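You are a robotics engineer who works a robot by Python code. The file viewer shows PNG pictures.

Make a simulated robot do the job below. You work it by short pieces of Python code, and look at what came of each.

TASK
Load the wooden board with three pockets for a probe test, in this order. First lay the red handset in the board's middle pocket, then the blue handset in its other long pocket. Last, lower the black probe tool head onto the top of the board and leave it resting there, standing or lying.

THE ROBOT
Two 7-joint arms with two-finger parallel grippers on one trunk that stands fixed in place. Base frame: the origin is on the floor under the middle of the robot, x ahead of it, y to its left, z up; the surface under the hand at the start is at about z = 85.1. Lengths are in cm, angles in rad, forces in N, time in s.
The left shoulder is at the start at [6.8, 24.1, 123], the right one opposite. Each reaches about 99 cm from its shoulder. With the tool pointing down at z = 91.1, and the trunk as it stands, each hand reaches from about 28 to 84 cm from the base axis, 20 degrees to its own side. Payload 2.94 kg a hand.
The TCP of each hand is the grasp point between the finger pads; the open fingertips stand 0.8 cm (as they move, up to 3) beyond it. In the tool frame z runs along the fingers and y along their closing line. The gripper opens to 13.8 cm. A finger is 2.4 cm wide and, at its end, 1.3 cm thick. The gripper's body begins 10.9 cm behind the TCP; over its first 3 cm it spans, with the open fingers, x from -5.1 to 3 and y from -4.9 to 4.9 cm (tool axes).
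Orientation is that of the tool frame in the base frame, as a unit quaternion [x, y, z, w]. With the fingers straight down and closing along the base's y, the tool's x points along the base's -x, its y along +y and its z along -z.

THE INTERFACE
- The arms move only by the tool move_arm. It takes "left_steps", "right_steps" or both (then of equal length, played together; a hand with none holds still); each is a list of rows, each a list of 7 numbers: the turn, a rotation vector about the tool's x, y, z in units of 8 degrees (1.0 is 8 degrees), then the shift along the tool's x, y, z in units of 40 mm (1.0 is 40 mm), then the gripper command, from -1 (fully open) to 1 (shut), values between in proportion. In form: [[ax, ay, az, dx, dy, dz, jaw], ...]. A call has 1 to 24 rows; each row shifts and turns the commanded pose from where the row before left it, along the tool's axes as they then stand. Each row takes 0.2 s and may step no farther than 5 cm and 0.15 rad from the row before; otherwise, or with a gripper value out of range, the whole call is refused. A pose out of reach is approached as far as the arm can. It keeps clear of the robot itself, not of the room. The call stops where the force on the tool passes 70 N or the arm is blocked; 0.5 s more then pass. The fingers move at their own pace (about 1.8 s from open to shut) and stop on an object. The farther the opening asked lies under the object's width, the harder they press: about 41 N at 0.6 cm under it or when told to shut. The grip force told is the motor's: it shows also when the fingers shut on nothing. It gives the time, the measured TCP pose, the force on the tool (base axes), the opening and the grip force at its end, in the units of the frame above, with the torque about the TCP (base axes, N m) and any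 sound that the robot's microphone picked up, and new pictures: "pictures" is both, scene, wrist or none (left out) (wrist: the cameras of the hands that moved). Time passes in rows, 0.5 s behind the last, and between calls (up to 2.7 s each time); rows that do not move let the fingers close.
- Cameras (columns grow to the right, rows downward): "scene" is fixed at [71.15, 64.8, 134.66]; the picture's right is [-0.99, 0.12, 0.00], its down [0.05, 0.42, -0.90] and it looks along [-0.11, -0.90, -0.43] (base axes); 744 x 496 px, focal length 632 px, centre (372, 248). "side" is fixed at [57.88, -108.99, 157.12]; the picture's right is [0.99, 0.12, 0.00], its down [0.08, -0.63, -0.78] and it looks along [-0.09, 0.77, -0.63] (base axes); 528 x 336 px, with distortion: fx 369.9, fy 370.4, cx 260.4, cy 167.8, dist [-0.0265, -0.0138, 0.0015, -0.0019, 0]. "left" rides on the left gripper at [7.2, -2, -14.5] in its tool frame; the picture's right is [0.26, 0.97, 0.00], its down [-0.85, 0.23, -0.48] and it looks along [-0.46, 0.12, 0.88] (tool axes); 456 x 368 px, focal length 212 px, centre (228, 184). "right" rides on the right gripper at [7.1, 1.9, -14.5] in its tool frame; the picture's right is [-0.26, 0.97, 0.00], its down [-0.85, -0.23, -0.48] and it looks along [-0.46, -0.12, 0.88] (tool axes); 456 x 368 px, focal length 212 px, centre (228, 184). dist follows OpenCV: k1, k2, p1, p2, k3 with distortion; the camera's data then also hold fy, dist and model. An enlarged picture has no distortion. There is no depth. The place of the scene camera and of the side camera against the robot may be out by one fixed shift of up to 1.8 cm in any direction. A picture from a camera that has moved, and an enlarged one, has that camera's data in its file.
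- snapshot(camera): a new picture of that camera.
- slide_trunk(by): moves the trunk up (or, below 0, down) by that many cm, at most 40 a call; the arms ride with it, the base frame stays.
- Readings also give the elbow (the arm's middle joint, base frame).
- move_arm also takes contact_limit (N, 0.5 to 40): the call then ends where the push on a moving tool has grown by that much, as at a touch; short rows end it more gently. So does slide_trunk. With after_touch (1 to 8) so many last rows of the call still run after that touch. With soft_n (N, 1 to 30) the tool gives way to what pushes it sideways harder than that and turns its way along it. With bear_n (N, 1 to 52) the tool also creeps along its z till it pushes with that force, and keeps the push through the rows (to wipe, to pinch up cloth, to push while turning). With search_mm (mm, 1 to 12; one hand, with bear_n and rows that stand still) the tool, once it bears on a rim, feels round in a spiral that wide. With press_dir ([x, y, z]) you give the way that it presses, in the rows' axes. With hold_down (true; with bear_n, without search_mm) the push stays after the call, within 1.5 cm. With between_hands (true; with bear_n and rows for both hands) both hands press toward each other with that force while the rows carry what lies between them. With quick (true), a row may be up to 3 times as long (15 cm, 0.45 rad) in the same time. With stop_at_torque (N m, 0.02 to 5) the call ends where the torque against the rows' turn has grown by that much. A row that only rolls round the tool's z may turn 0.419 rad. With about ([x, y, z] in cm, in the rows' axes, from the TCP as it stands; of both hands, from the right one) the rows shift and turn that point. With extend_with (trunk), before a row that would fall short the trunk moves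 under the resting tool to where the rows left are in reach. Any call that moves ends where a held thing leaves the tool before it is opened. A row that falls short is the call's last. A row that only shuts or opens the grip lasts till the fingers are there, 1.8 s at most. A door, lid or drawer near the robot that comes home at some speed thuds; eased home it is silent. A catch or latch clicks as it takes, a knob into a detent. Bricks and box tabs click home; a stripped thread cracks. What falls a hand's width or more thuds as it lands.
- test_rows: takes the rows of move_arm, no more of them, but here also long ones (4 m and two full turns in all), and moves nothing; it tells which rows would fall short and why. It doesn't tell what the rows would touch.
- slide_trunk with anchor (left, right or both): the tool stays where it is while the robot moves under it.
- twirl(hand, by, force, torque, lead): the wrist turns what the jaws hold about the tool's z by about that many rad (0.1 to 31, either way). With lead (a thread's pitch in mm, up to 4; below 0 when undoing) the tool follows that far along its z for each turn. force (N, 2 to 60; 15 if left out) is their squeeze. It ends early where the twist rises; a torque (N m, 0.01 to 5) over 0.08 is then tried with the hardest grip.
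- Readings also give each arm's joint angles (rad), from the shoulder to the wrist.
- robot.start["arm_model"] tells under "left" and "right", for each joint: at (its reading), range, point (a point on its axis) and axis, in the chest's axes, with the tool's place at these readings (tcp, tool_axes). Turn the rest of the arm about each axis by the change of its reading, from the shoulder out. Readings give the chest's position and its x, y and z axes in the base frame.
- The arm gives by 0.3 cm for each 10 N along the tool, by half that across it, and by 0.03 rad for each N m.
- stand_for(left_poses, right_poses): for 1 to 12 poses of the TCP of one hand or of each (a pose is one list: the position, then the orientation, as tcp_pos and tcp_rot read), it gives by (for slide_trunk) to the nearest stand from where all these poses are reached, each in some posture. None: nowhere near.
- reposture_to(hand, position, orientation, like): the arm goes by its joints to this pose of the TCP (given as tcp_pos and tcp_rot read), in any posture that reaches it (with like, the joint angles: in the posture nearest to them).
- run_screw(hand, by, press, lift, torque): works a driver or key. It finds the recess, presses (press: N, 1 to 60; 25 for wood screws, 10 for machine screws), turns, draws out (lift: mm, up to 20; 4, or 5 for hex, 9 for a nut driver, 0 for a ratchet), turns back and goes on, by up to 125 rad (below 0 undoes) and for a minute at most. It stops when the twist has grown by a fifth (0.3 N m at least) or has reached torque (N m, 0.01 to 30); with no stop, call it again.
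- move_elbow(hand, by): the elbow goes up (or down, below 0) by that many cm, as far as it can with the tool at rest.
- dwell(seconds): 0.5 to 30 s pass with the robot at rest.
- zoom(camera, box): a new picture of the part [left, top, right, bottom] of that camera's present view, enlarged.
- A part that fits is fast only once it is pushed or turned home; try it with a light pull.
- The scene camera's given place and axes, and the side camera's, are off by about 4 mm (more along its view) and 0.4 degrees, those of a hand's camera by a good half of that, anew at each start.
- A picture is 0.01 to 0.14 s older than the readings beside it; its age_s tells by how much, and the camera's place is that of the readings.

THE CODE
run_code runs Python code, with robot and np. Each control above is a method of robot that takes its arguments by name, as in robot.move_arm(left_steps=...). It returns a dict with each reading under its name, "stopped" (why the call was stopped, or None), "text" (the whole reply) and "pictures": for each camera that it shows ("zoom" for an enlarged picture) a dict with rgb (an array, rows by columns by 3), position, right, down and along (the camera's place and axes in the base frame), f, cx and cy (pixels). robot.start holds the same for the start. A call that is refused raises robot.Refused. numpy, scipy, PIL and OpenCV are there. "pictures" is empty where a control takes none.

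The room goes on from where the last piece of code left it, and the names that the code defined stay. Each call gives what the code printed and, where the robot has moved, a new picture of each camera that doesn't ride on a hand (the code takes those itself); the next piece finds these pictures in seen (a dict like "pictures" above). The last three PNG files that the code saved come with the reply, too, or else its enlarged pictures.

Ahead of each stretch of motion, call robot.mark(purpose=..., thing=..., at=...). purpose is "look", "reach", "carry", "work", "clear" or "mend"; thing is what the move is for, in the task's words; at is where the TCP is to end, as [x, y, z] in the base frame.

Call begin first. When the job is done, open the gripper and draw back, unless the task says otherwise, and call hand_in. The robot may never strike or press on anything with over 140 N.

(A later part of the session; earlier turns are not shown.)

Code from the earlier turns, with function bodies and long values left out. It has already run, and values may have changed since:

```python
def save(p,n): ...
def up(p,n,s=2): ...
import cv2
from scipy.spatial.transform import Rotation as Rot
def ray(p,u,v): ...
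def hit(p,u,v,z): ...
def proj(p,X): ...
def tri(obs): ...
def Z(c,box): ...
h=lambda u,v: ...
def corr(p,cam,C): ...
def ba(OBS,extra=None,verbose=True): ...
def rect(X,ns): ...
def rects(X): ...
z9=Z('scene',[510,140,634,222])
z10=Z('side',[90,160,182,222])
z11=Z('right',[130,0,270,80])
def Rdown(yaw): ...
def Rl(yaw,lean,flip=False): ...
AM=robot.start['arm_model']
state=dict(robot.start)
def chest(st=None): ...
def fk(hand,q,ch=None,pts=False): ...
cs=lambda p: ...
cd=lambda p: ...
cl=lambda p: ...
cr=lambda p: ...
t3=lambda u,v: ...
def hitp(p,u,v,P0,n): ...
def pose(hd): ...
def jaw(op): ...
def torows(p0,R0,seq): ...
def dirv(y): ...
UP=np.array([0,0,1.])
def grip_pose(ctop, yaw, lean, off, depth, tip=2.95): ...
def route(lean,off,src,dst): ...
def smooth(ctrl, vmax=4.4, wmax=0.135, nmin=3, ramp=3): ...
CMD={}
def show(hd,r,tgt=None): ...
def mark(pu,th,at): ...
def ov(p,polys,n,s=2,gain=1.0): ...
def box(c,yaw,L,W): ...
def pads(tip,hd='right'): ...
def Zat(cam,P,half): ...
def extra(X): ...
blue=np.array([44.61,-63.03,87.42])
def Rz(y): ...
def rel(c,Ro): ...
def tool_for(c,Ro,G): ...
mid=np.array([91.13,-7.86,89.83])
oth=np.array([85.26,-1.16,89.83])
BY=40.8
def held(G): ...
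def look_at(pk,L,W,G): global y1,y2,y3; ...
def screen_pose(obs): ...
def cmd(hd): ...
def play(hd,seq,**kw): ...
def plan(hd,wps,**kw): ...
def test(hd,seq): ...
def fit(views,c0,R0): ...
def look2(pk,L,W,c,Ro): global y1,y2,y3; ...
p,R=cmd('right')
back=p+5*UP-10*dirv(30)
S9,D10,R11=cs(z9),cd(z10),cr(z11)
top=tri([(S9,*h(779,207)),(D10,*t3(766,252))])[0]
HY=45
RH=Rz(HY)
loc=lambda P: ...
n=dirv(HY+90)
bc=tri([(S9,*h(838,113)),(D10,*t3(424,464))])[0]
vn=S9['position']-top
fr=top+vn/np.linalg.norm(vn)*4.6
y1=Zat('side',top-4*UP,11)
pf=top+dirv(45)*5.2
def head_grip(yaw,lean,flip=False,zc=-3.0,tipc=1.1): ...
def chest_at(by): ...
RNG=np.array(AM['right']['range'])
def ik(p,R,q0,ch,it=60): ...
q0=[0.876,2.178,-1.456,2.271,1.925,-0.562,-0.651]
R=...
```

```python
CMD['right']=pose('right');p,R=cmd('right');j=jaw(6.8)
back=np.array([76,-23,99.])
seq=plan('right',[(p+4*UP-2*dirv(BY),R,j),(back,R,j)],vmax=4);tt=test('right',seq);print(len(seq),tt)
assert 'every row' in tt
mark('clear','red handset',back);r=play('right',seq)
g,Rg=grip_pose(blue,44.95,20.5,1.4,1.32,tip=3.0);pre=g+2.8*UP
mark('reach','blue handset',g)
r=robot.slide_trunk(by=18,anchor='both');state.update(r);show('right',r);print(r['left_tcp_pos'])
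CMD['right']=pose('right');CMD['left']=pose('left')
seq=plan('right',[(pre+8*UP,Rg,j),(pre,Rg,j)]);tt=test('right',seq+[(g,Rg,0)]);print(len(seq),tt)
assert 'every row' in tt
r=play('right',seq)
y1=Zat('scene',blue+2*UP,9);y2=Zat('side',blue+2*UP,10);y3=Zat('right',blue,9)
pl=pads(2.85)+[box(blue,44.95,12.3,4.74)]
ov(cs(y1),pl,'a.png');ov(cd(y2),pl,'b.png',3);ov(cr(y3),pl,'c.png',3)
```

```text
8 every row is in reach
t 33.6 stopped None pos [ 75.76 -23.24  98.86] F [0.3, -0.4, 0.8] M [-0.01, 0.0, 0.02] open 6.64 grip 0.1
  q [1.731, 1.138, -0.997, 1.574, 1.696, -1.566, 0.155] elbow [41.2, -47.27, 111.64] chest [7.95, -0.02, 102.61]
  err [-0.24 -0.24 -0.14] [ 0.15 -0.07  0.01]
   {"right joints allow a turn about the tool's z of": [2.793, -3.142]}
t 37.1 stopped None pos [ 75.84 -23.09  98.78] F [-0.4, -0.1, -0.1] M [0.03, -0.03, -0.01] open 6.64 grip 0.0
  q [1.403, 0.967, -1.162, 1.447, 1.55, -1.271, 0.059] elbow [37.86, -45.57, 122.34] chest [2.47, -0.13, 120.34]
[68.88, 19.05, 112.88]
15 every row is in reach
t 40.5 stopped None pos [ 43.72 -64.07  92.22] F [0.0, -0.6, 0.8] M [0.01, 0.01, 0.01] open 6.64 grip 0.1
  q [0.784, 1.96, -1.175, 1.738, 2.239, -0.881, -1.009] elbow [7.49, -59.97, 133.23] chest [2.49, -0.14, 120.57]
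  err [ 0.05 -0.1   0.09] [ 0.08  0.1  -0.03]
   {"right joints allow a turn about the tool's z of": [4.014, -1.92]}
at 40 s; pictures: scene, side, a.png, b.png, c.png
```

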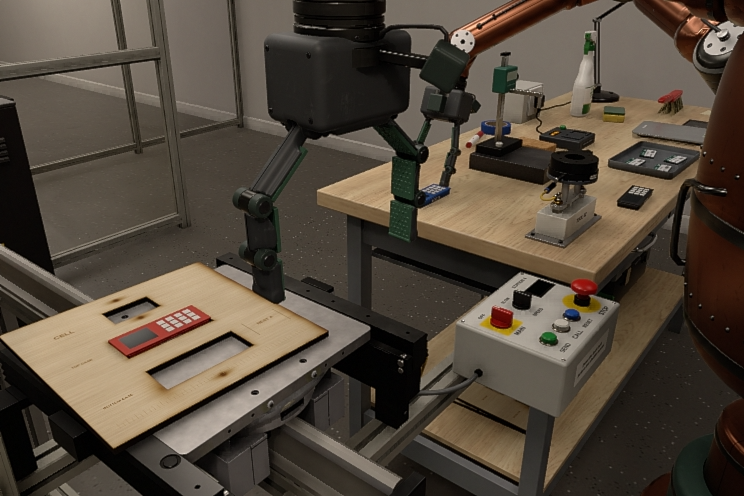

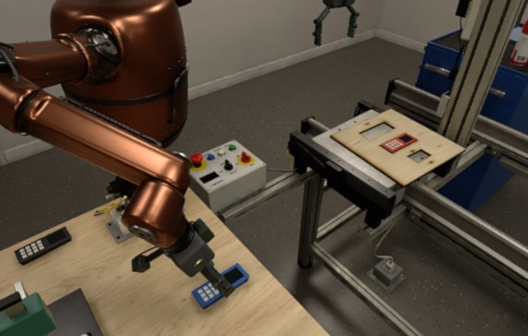

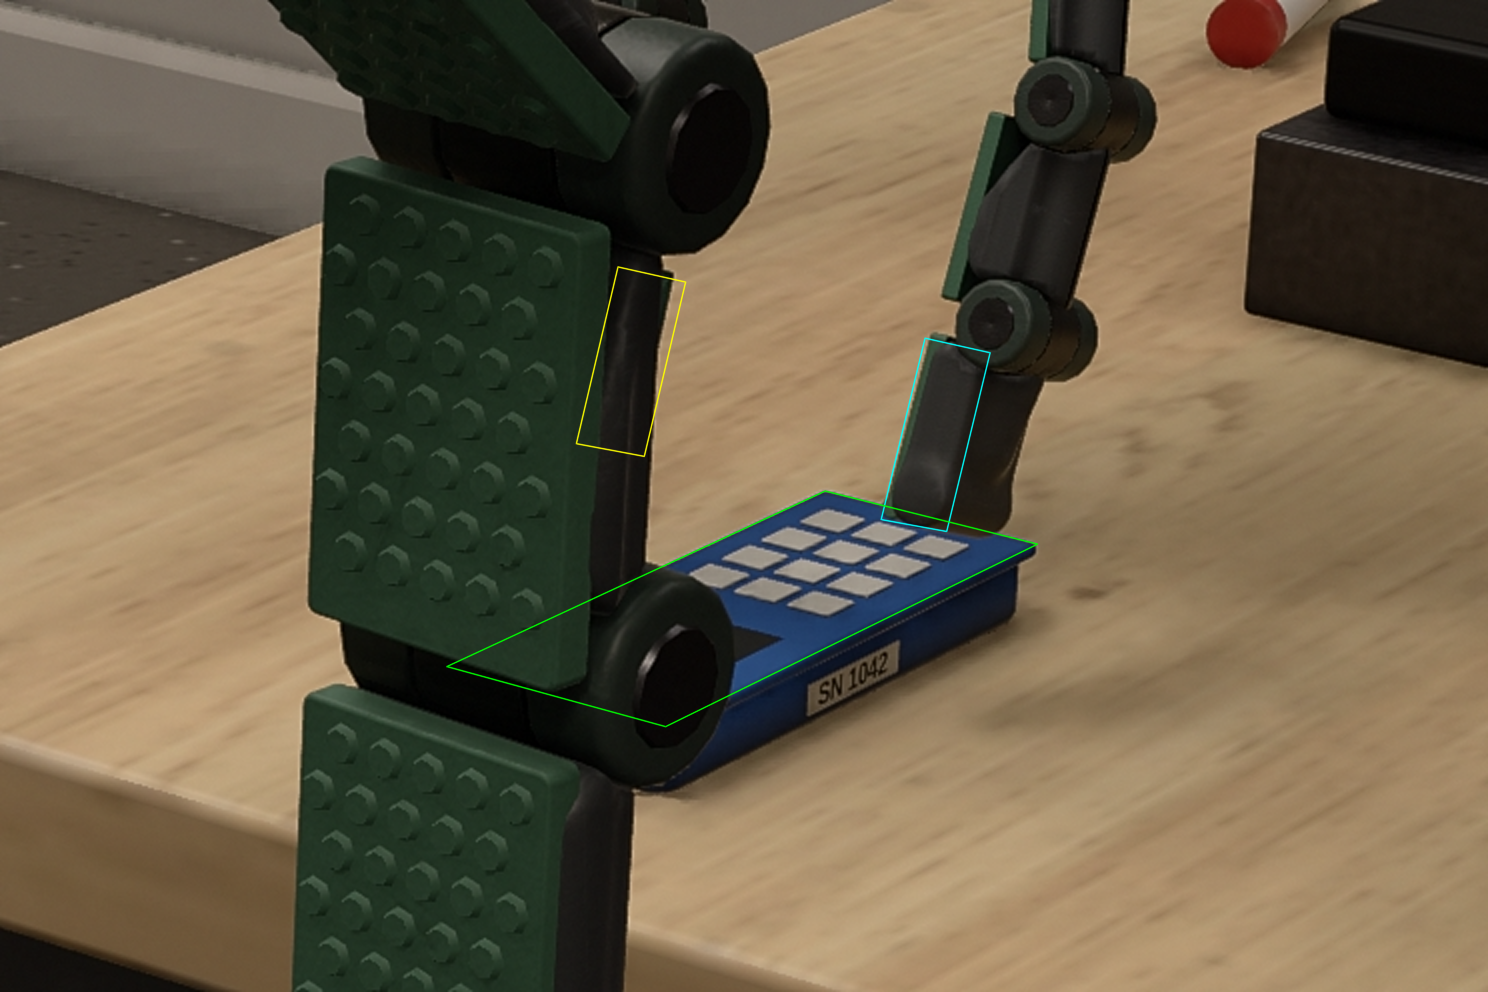

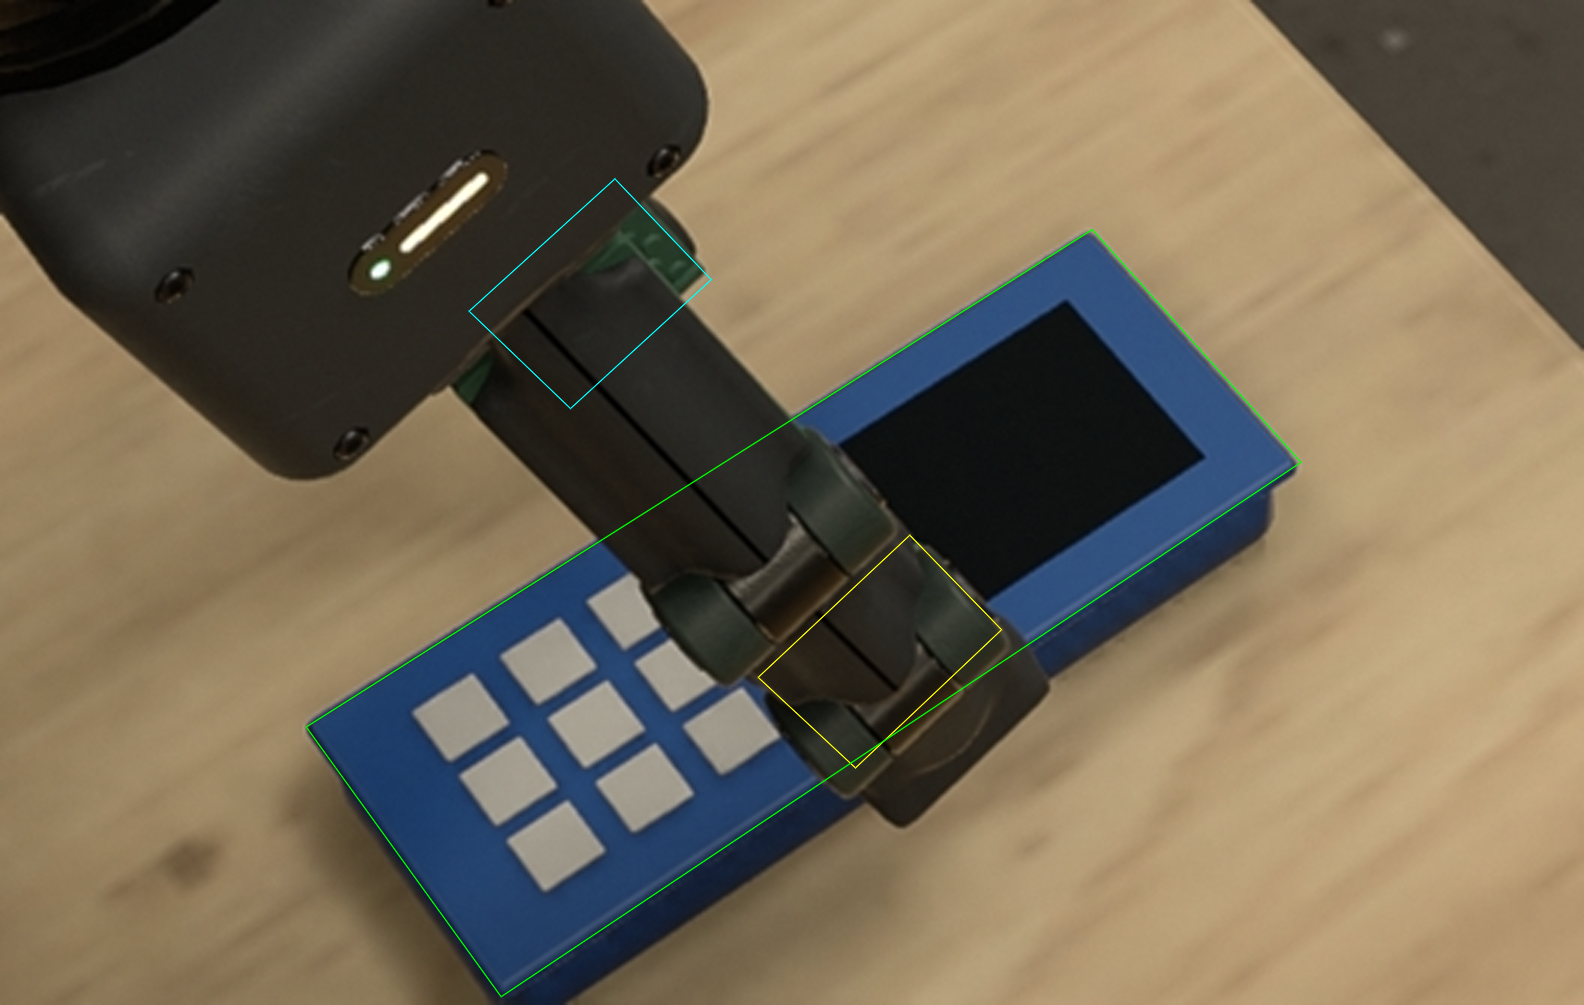

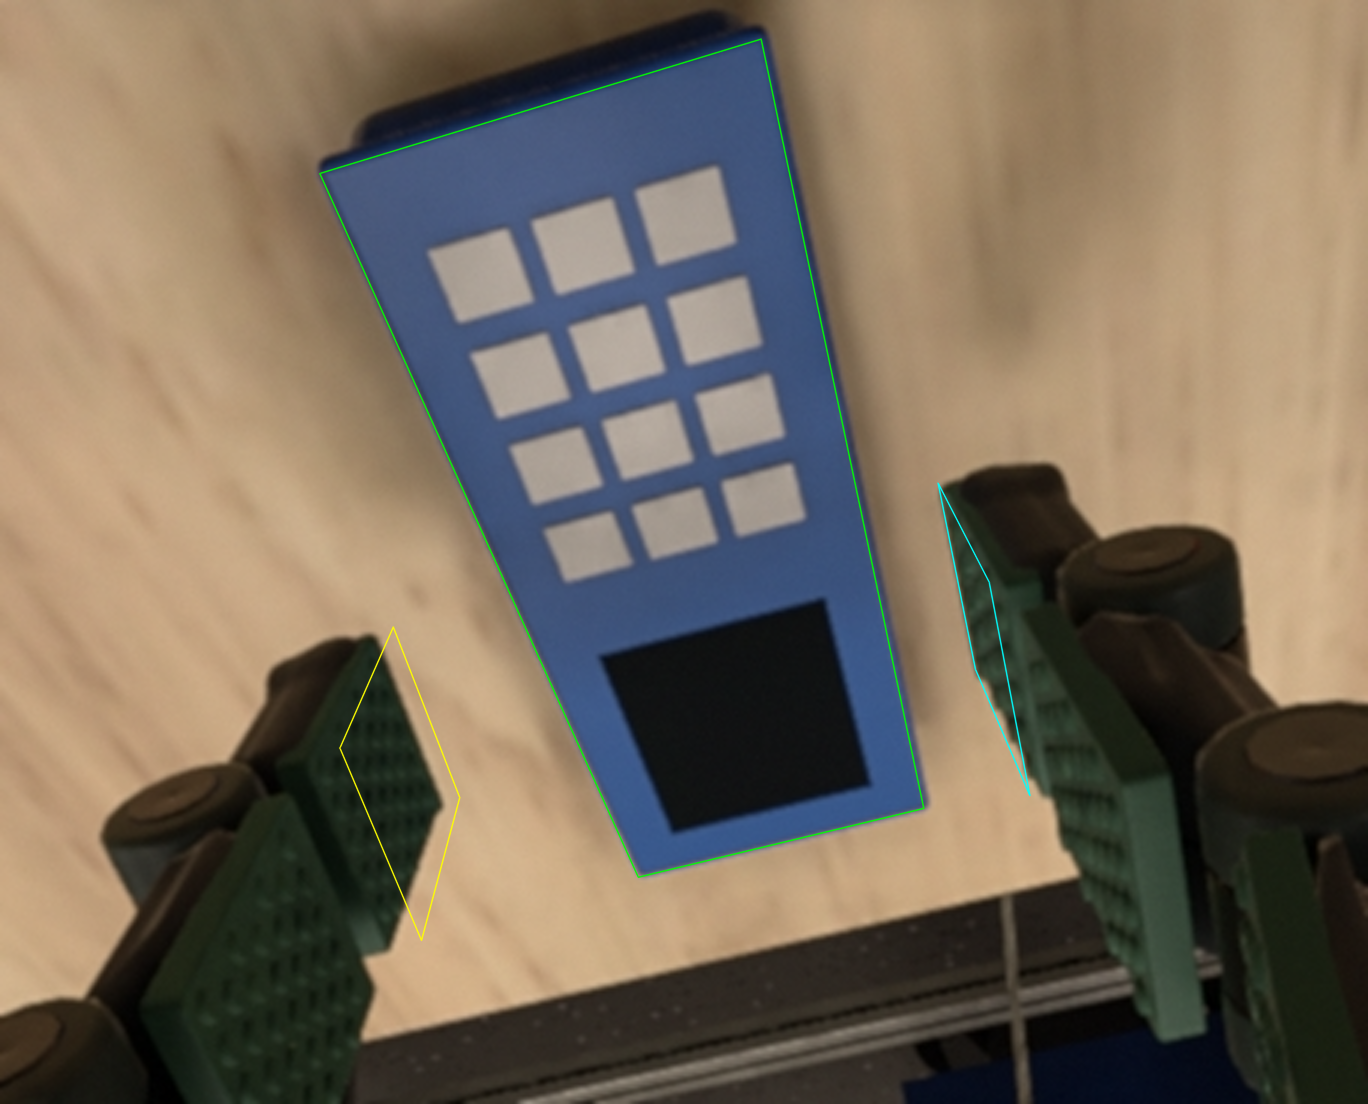

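```python
g2=g+[-0.1,0.1,-0.04]
r=play('right',plan('right',[(g2,Rg,jaw(6.2))],vmax=1.0,ramp=1),contact_limit=6)
r=play('right',[(*cmd('right'),1.0)])
y1=Zat('scene',blue+1*UP,8);y2=Zat('side',blue+1*UP,9);y3=Zat('right',blue-1*dirv(45),9)
pl=[box(blue,44.95,12.3,4.74)]
ov(cs(y1),pl,'a.png',2,1.4);ov(cd(y2),pl,'b.png',3);ov(cr(y3),pl,'c.png',3,1.4)
G=rel(blue,Rz(44.95));d,Rd=tool_for(oth+2.4*UP,Rz(BY),G);p,R=cmd('right')
print(test('right',[(p+10*UP,R,1),(d+4*UP-8*dirv(50),Rd,1),(d+0.5*dirv(20),Rd,1),(d-1.2*UP+0.5*dirv(20),Rd,1)]))
```

```text
t 42.1 stopped None pos [ 43.53 -63.97  89.41] F [0.0, -0.1, -0.1] M [0.01, 0.01, -0.04] open 6.3 grip 0.1
  q [0.752, 1.925, -1.196, 1.737, 2.224, -0.824, -1.016] elbow [8.4, -60.43, 131.98] chest [2.47, -0.14, 120.57]
  err [-0.04 -0.1   0.12] [-0.07  0.16 -0.04]
   {"right joints allow a turn about the tool's z of": [4.014, -1.92]}
t 43.0 stopped None pos [ 43.55 -64.01  89.44] F [0.6, 0.2, 1.3] M [-0.03, 0.01, 0.0] open 4.79 grip 39.6
  q [0.75, 1.929, -1.196, 1.738, 2.227, -0.817, -1.021] elbow [8.4, -60.43, 131.98] chest [2.47, -0.13, 120.58]
  err [-0.02 -0.14  0.15] [ 0.03 -0.06 -0.01]
   {'left_mean force': [0.03, -0.02, 0.04], 'right_mean force': [0.05, -0.22, 0.12], "right joints allow a turn about the tool's z of": [4.014, -1.92]}
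every row is in reach
at 43 s; pictures: scene, side, a.png, b.png, c.png
```

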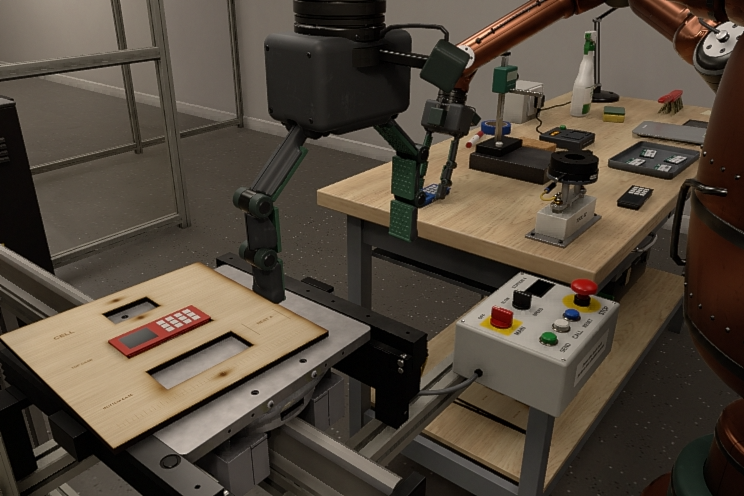

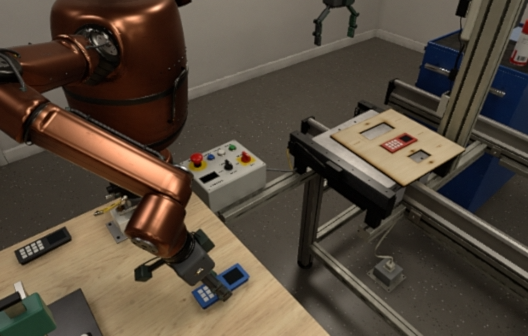

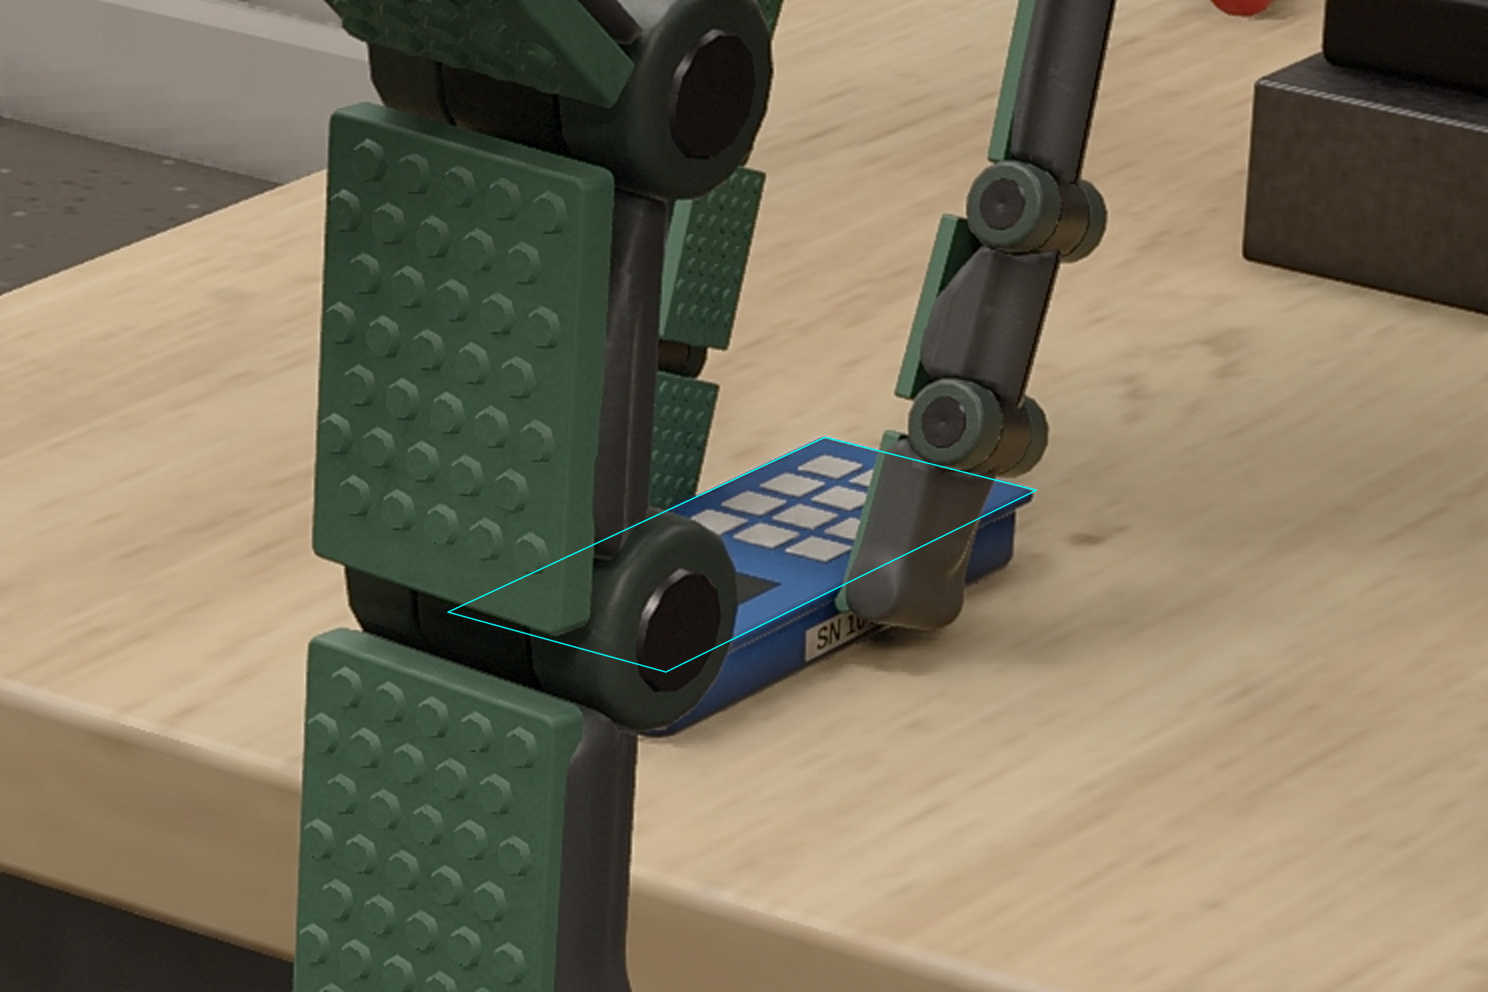

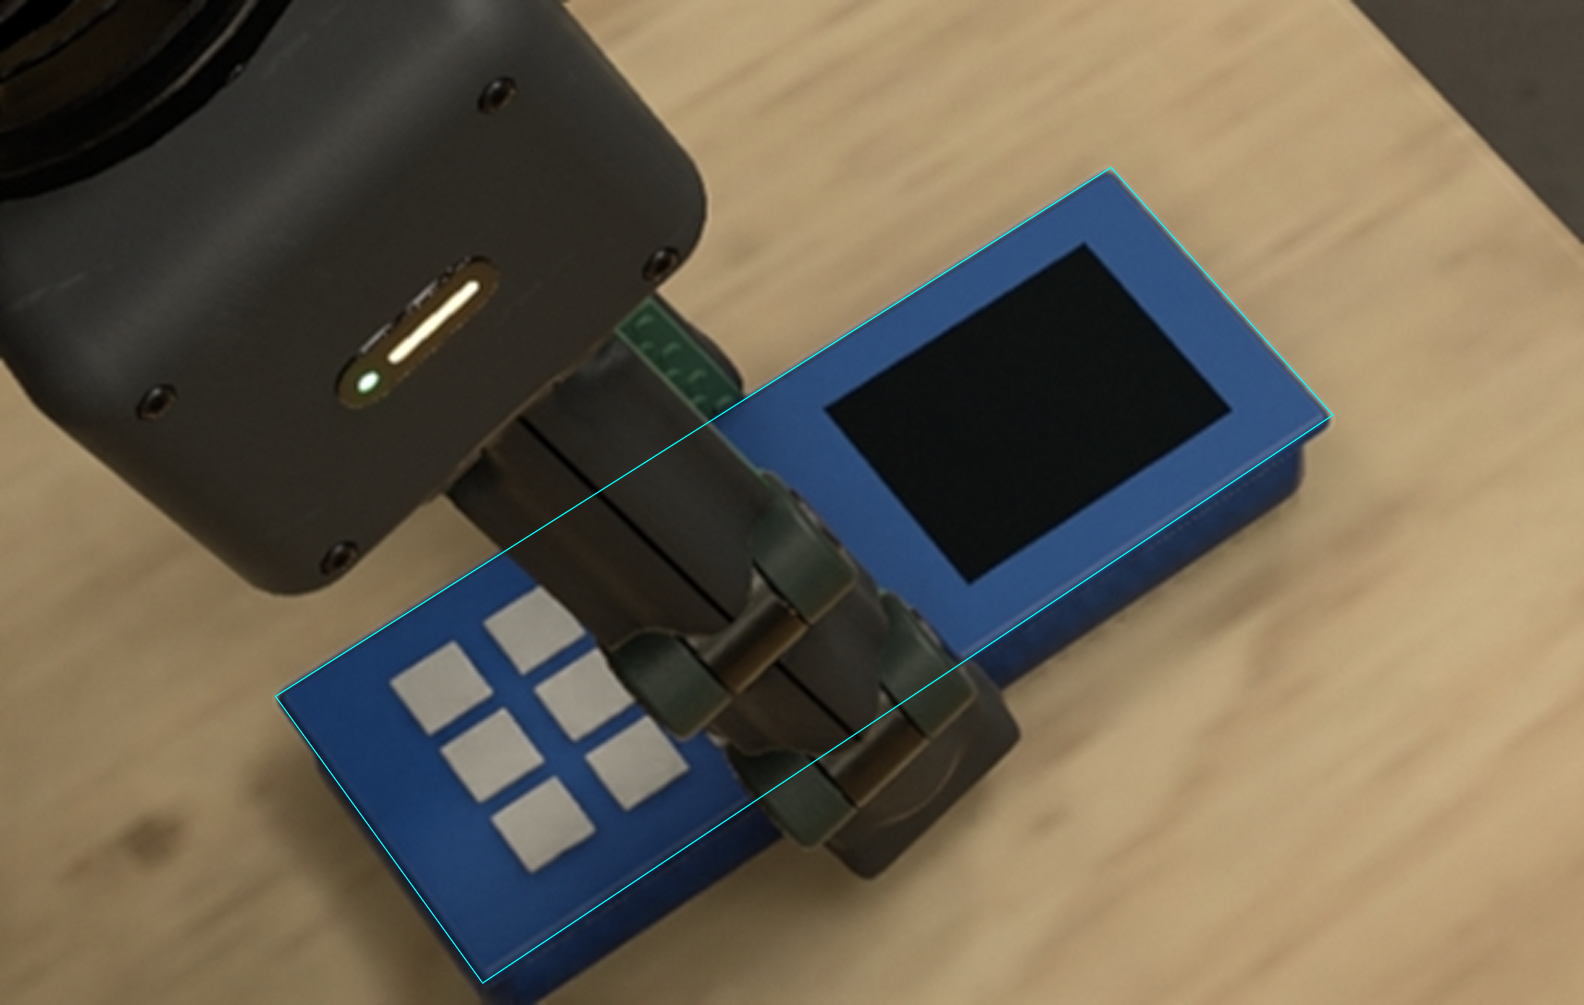

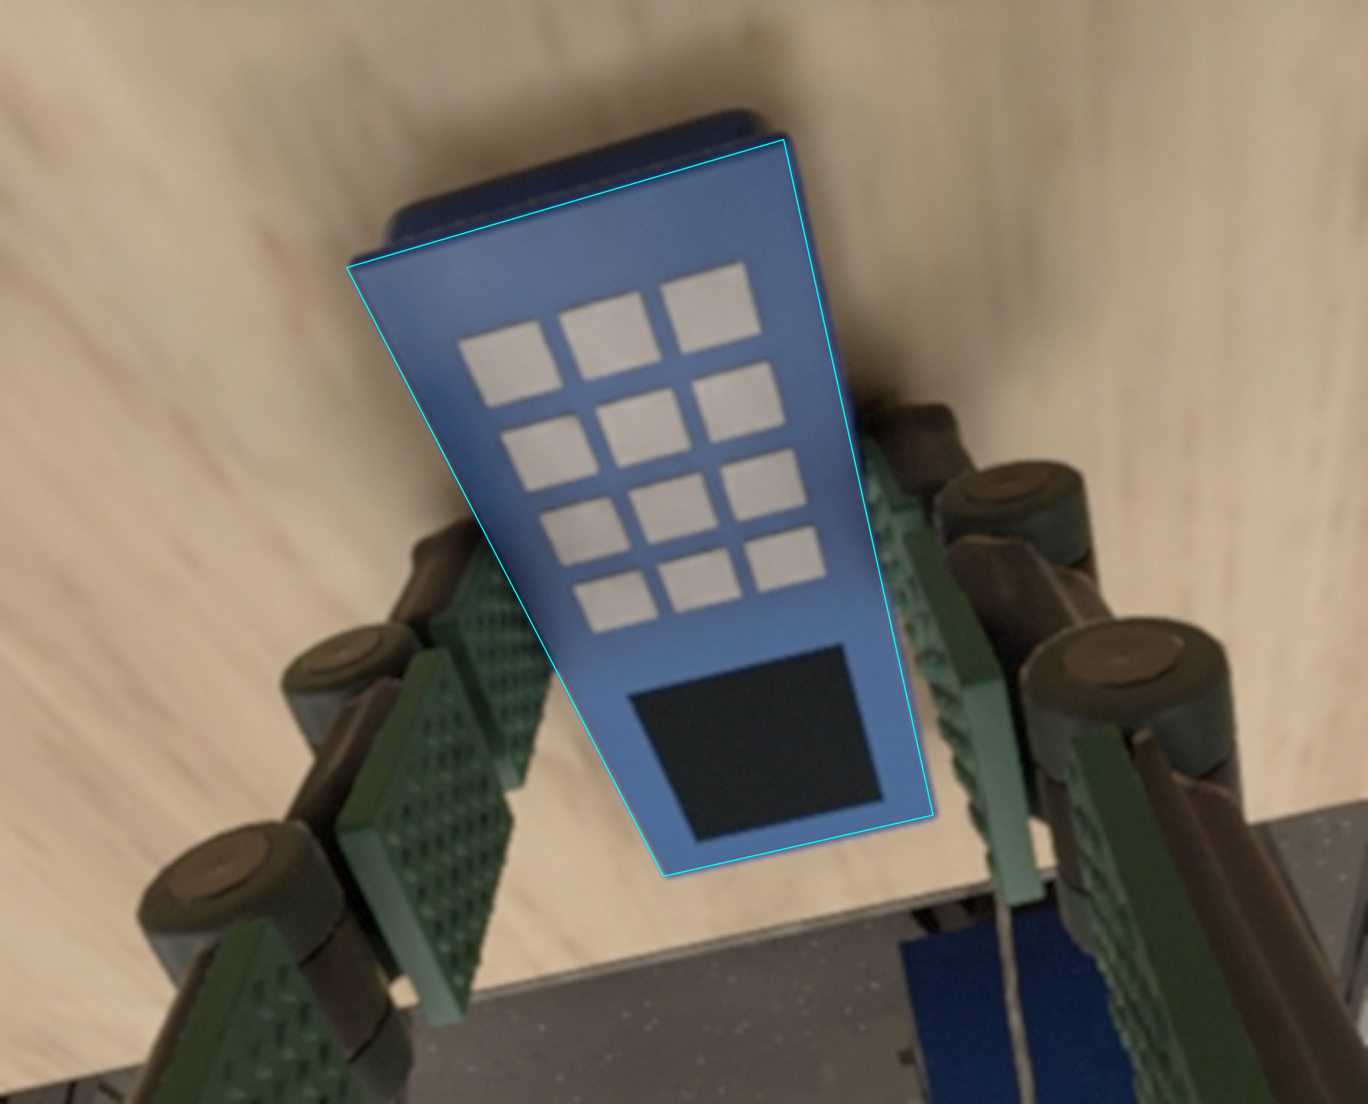

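```python
bx=[190,90,260,170]
def gray(z): return cv2.cvtColor(np.asarray(z['rgb']).astype('uint8'),cv2.COLOR_RGB2GRAY).astype('float32')
a0=gray(Z('right',bx))
mark('carry','blue handset',d-1.2*UP)
r=play('right',plan('right',[(p+3*UP,R,1.0)],vmax=0.8,ramp=2))
a1=gray(Z('right',bx));m=cv2.matchTemplate(a1,a0[100:270,150:310],cv2.TM_CCOEFF_NORMED);_,mv,_,ml=cv2.minMaxLoc(m);print('match',mv,ml)
assert r['stopped'] is None and mv>0.93 and abs(ml[0]-150)<4 and abs(ml[1]-100)<4
p,R=cmd('right');j=1.
seq=plan('right',[(p+7*UP+6*dirv(55),R,j),(0.5*(p+d)+7*UP,Rd,j),(d+5*UP-4*dirv(55),Rd,j),(d,Rd,j)],vmax=4.0,ramp=4);tt=test('right',seq);print(len(seq),tt)
assert 'every row' in tt
r=play('right',seq)
look_at(oth,12.4,5.0,G)
```

```text
t 44.8 stopped None pos [ 43.49 -63.79  92.32] F [0.2, -0.5, -0.7] M [0.02, -0.03, -0.01] open 4.79 grip 38.9
  q [0.771, 1.969, -1.166, 1.752, 2.241, -0.871, -1.007] elbow [7.36, -60.42, 133.34] chest [2.48, -0.14, 120.57]
  err [-0.08  0.08  0.03] [ 0.13 -0.02  0.01]
   {"right joints allow a turn about the tool's z of": [4.014, -1.92]}
match 0.9991370439529419 (150, 100)
23 every row is in reach
t 50.0 stopped None pos [84.08 -2.06 94.46] F [0.3, -0.3, -1.1] M [0.0, 0.02, -0.03] open 4.79 grip 39.8
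  q [1.545, 0.333, -1.192, 0.731, 1.466, -1.194, -0.026] elbow [44.25, -22.54, 118.99] chest [2.53, -0.03, 120.51]
  err [-0.05  0.    0.21] [ 0.16 -0.16  0.17]
   {"right joints allow a turn about the tool's z of": [2.967, -2.967]}
held [85.21 -1.15 92.45] [ 4.097e+01 -2.300e-01  1.000e-02]
at 50 s; pictures: scene, side, a.png, b.png, c.png
```

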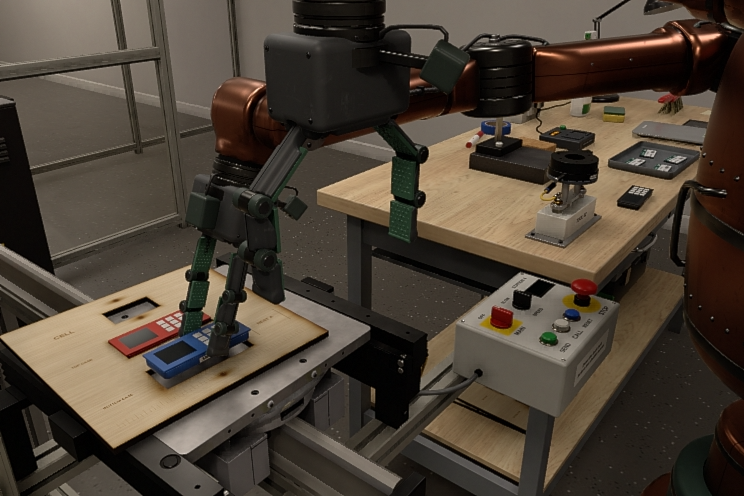

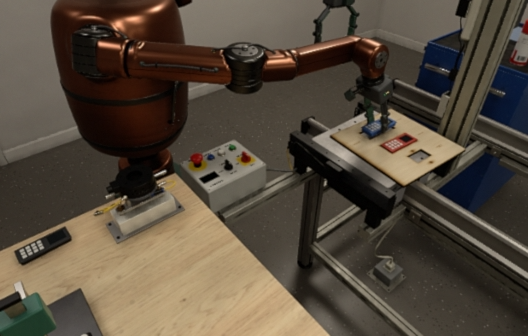

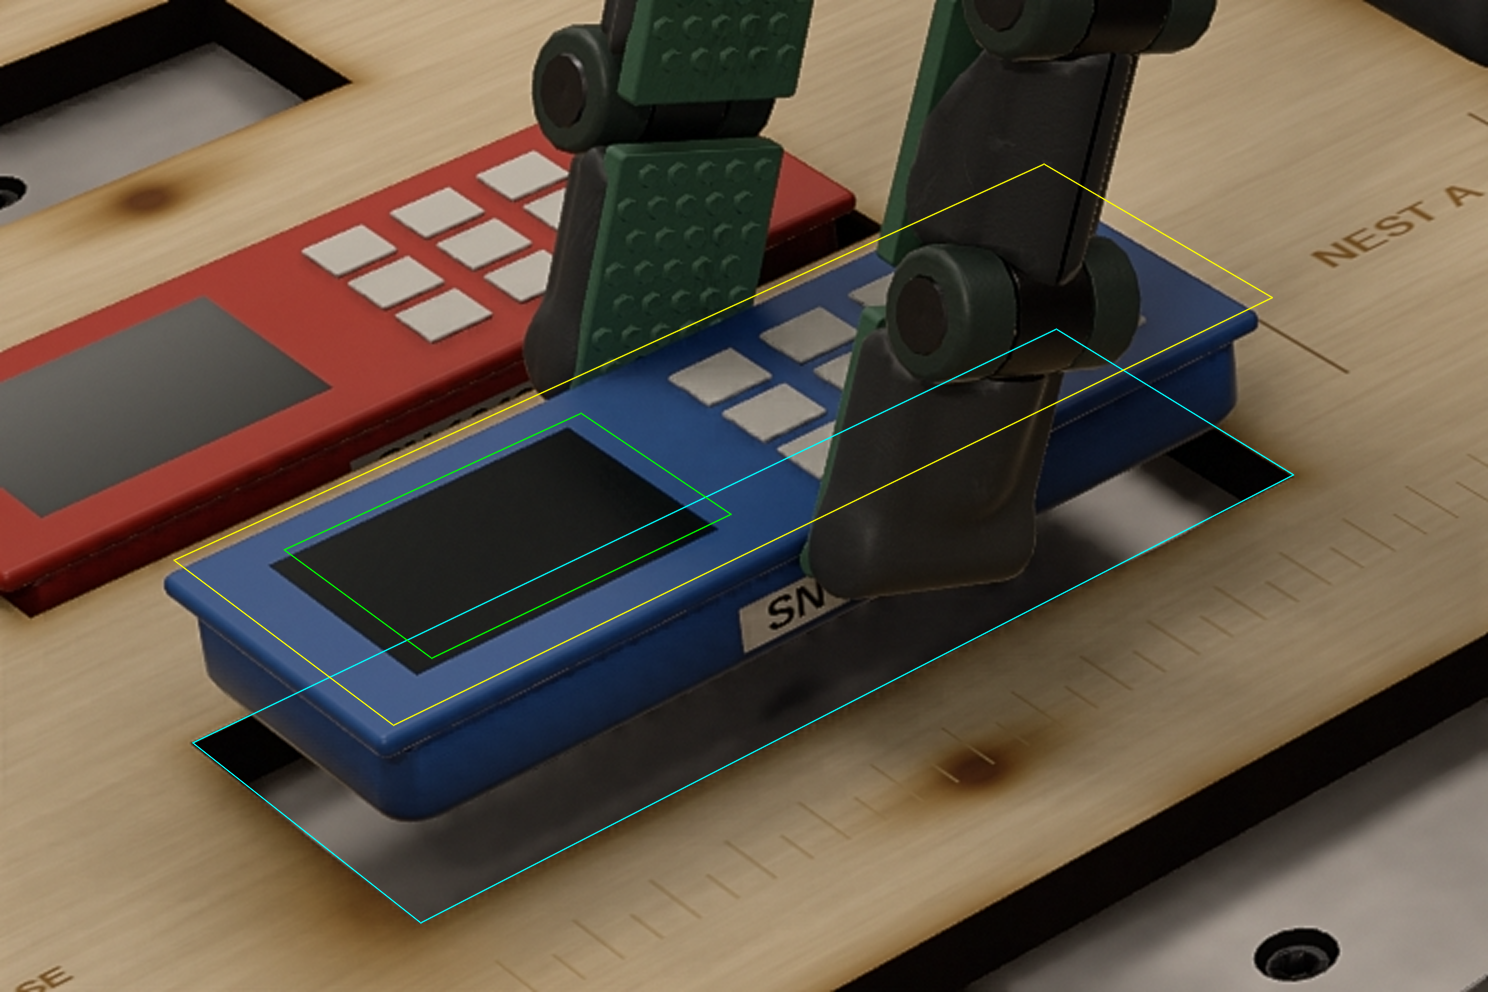

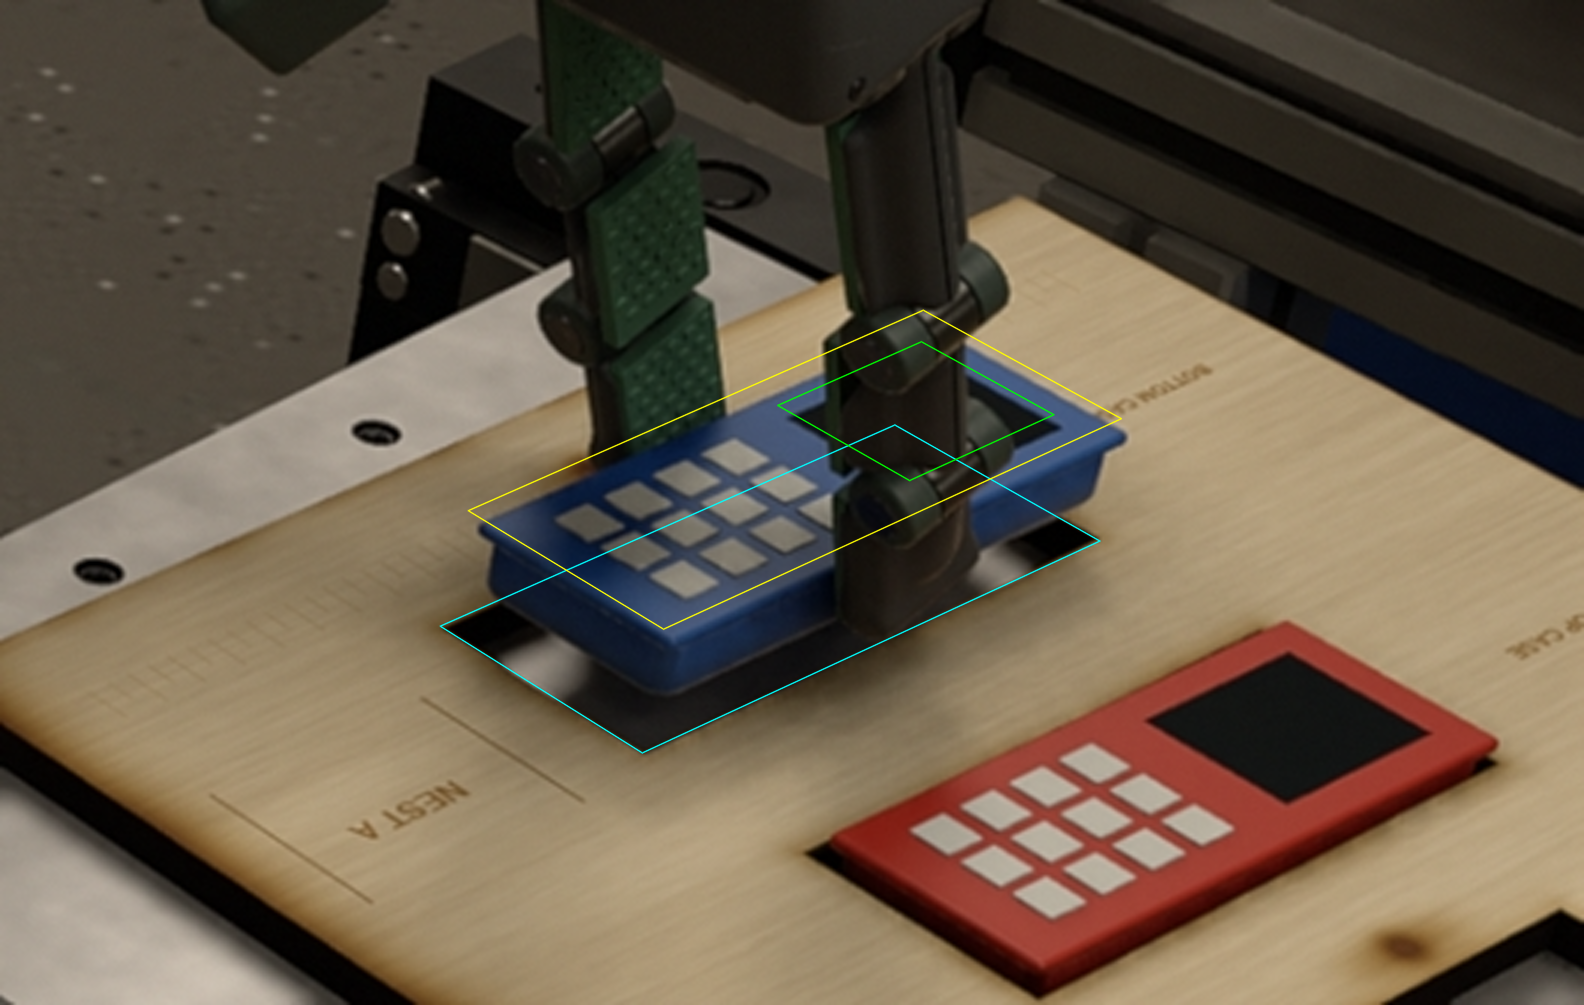

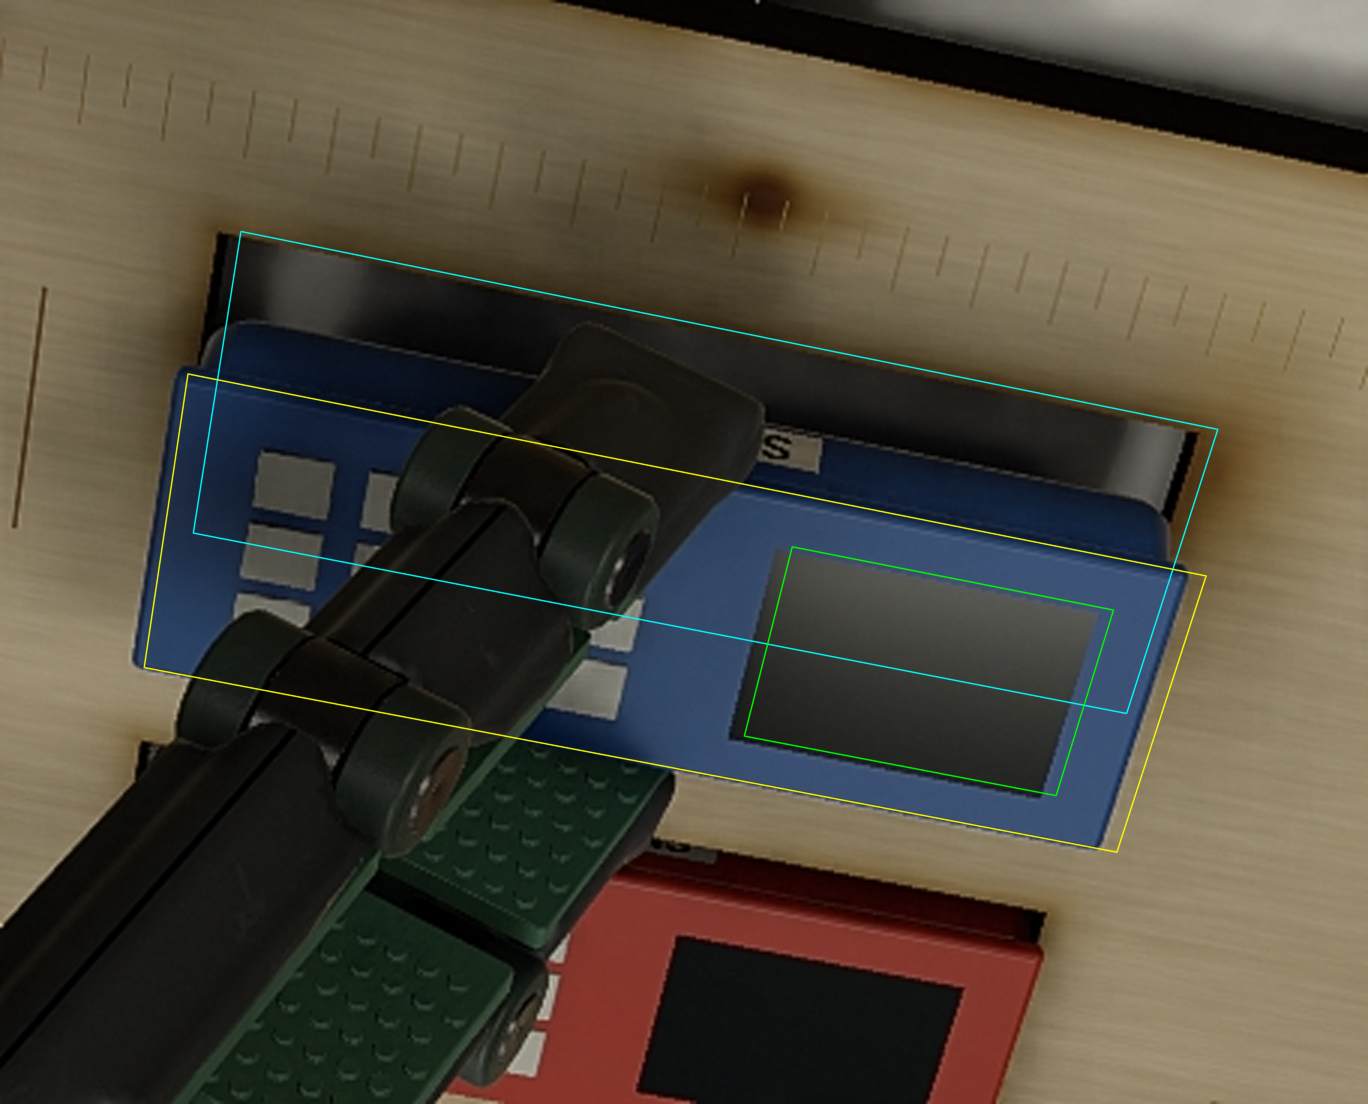

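```python
V=[(cs(y1),2,0,dict(sKn=(719,529),sSn=(417,675),sSf=(268,565),sKf=(569,427),tKn=(1260,315),tSn=(383,744),tSf=(162,579))),
(cd(y2),3,0,dict(sKn=(788,418),sSf=(1062,427),tKn=(476,526),tKf=(670,643),tSf=(1129,432))),
(cl(y3),3,np.array([21,-2]),dict(sKn=(775,549),sSn=(1098,613),sSf=(1042,798),sKf=(728,739)))]
fit(V[:2],*held(G));c,Ro=fit(V,*held(G));print(Rz(BY).inv().apply(c-oth))
p,R=cmd('right');dl=(oth-c)*[1,1,0];dz=c[2]-oth[2]-1.17
assert np.linalg.norm(dl)<0.6 and 0.8<dz<1.6
seq=[(p+a*dl-b*dz*UP,R,1.) for a,b in((0.6,0.15),(1,0.4),(1,0.65),(1,0.85),(1,1))]
r=play('right',seq,contact_limit=4)
look2(oth,12.4,5.0,oth+1.17*UP,Rz(BY))
```

```text
fit [85.41 -1.19 92.19] [41.03 -0.21 -0.33] rms 0.82
fit [85.41 -1.21 92.19] [41.   -0.17 -0.47] rms 0.88
[ 0.08134842 -0.13811884  2.36266232]
t 51.4 stopped None pos [83.89 -2.11 93.07] F [0.5, -0.8, 1.6] M [0.01, -0.01, -0.02] open 4.79 grip 39.2
  q [1.529, 0.328, -1.194, 0.73, 1.457, -1.18, -0.026] elbow [44.03, -22.48, 118.67] chest [2.52, -0.02, 120.51]
  err [-0.09 -0.1   0.01] [ 0.3  -0.23  0.18]
   {"right joints allow a turn about the tool's z of": [2.967, -2.967]}
at 51 s; pictures: scene, side, a.png, b.png, c.png
```

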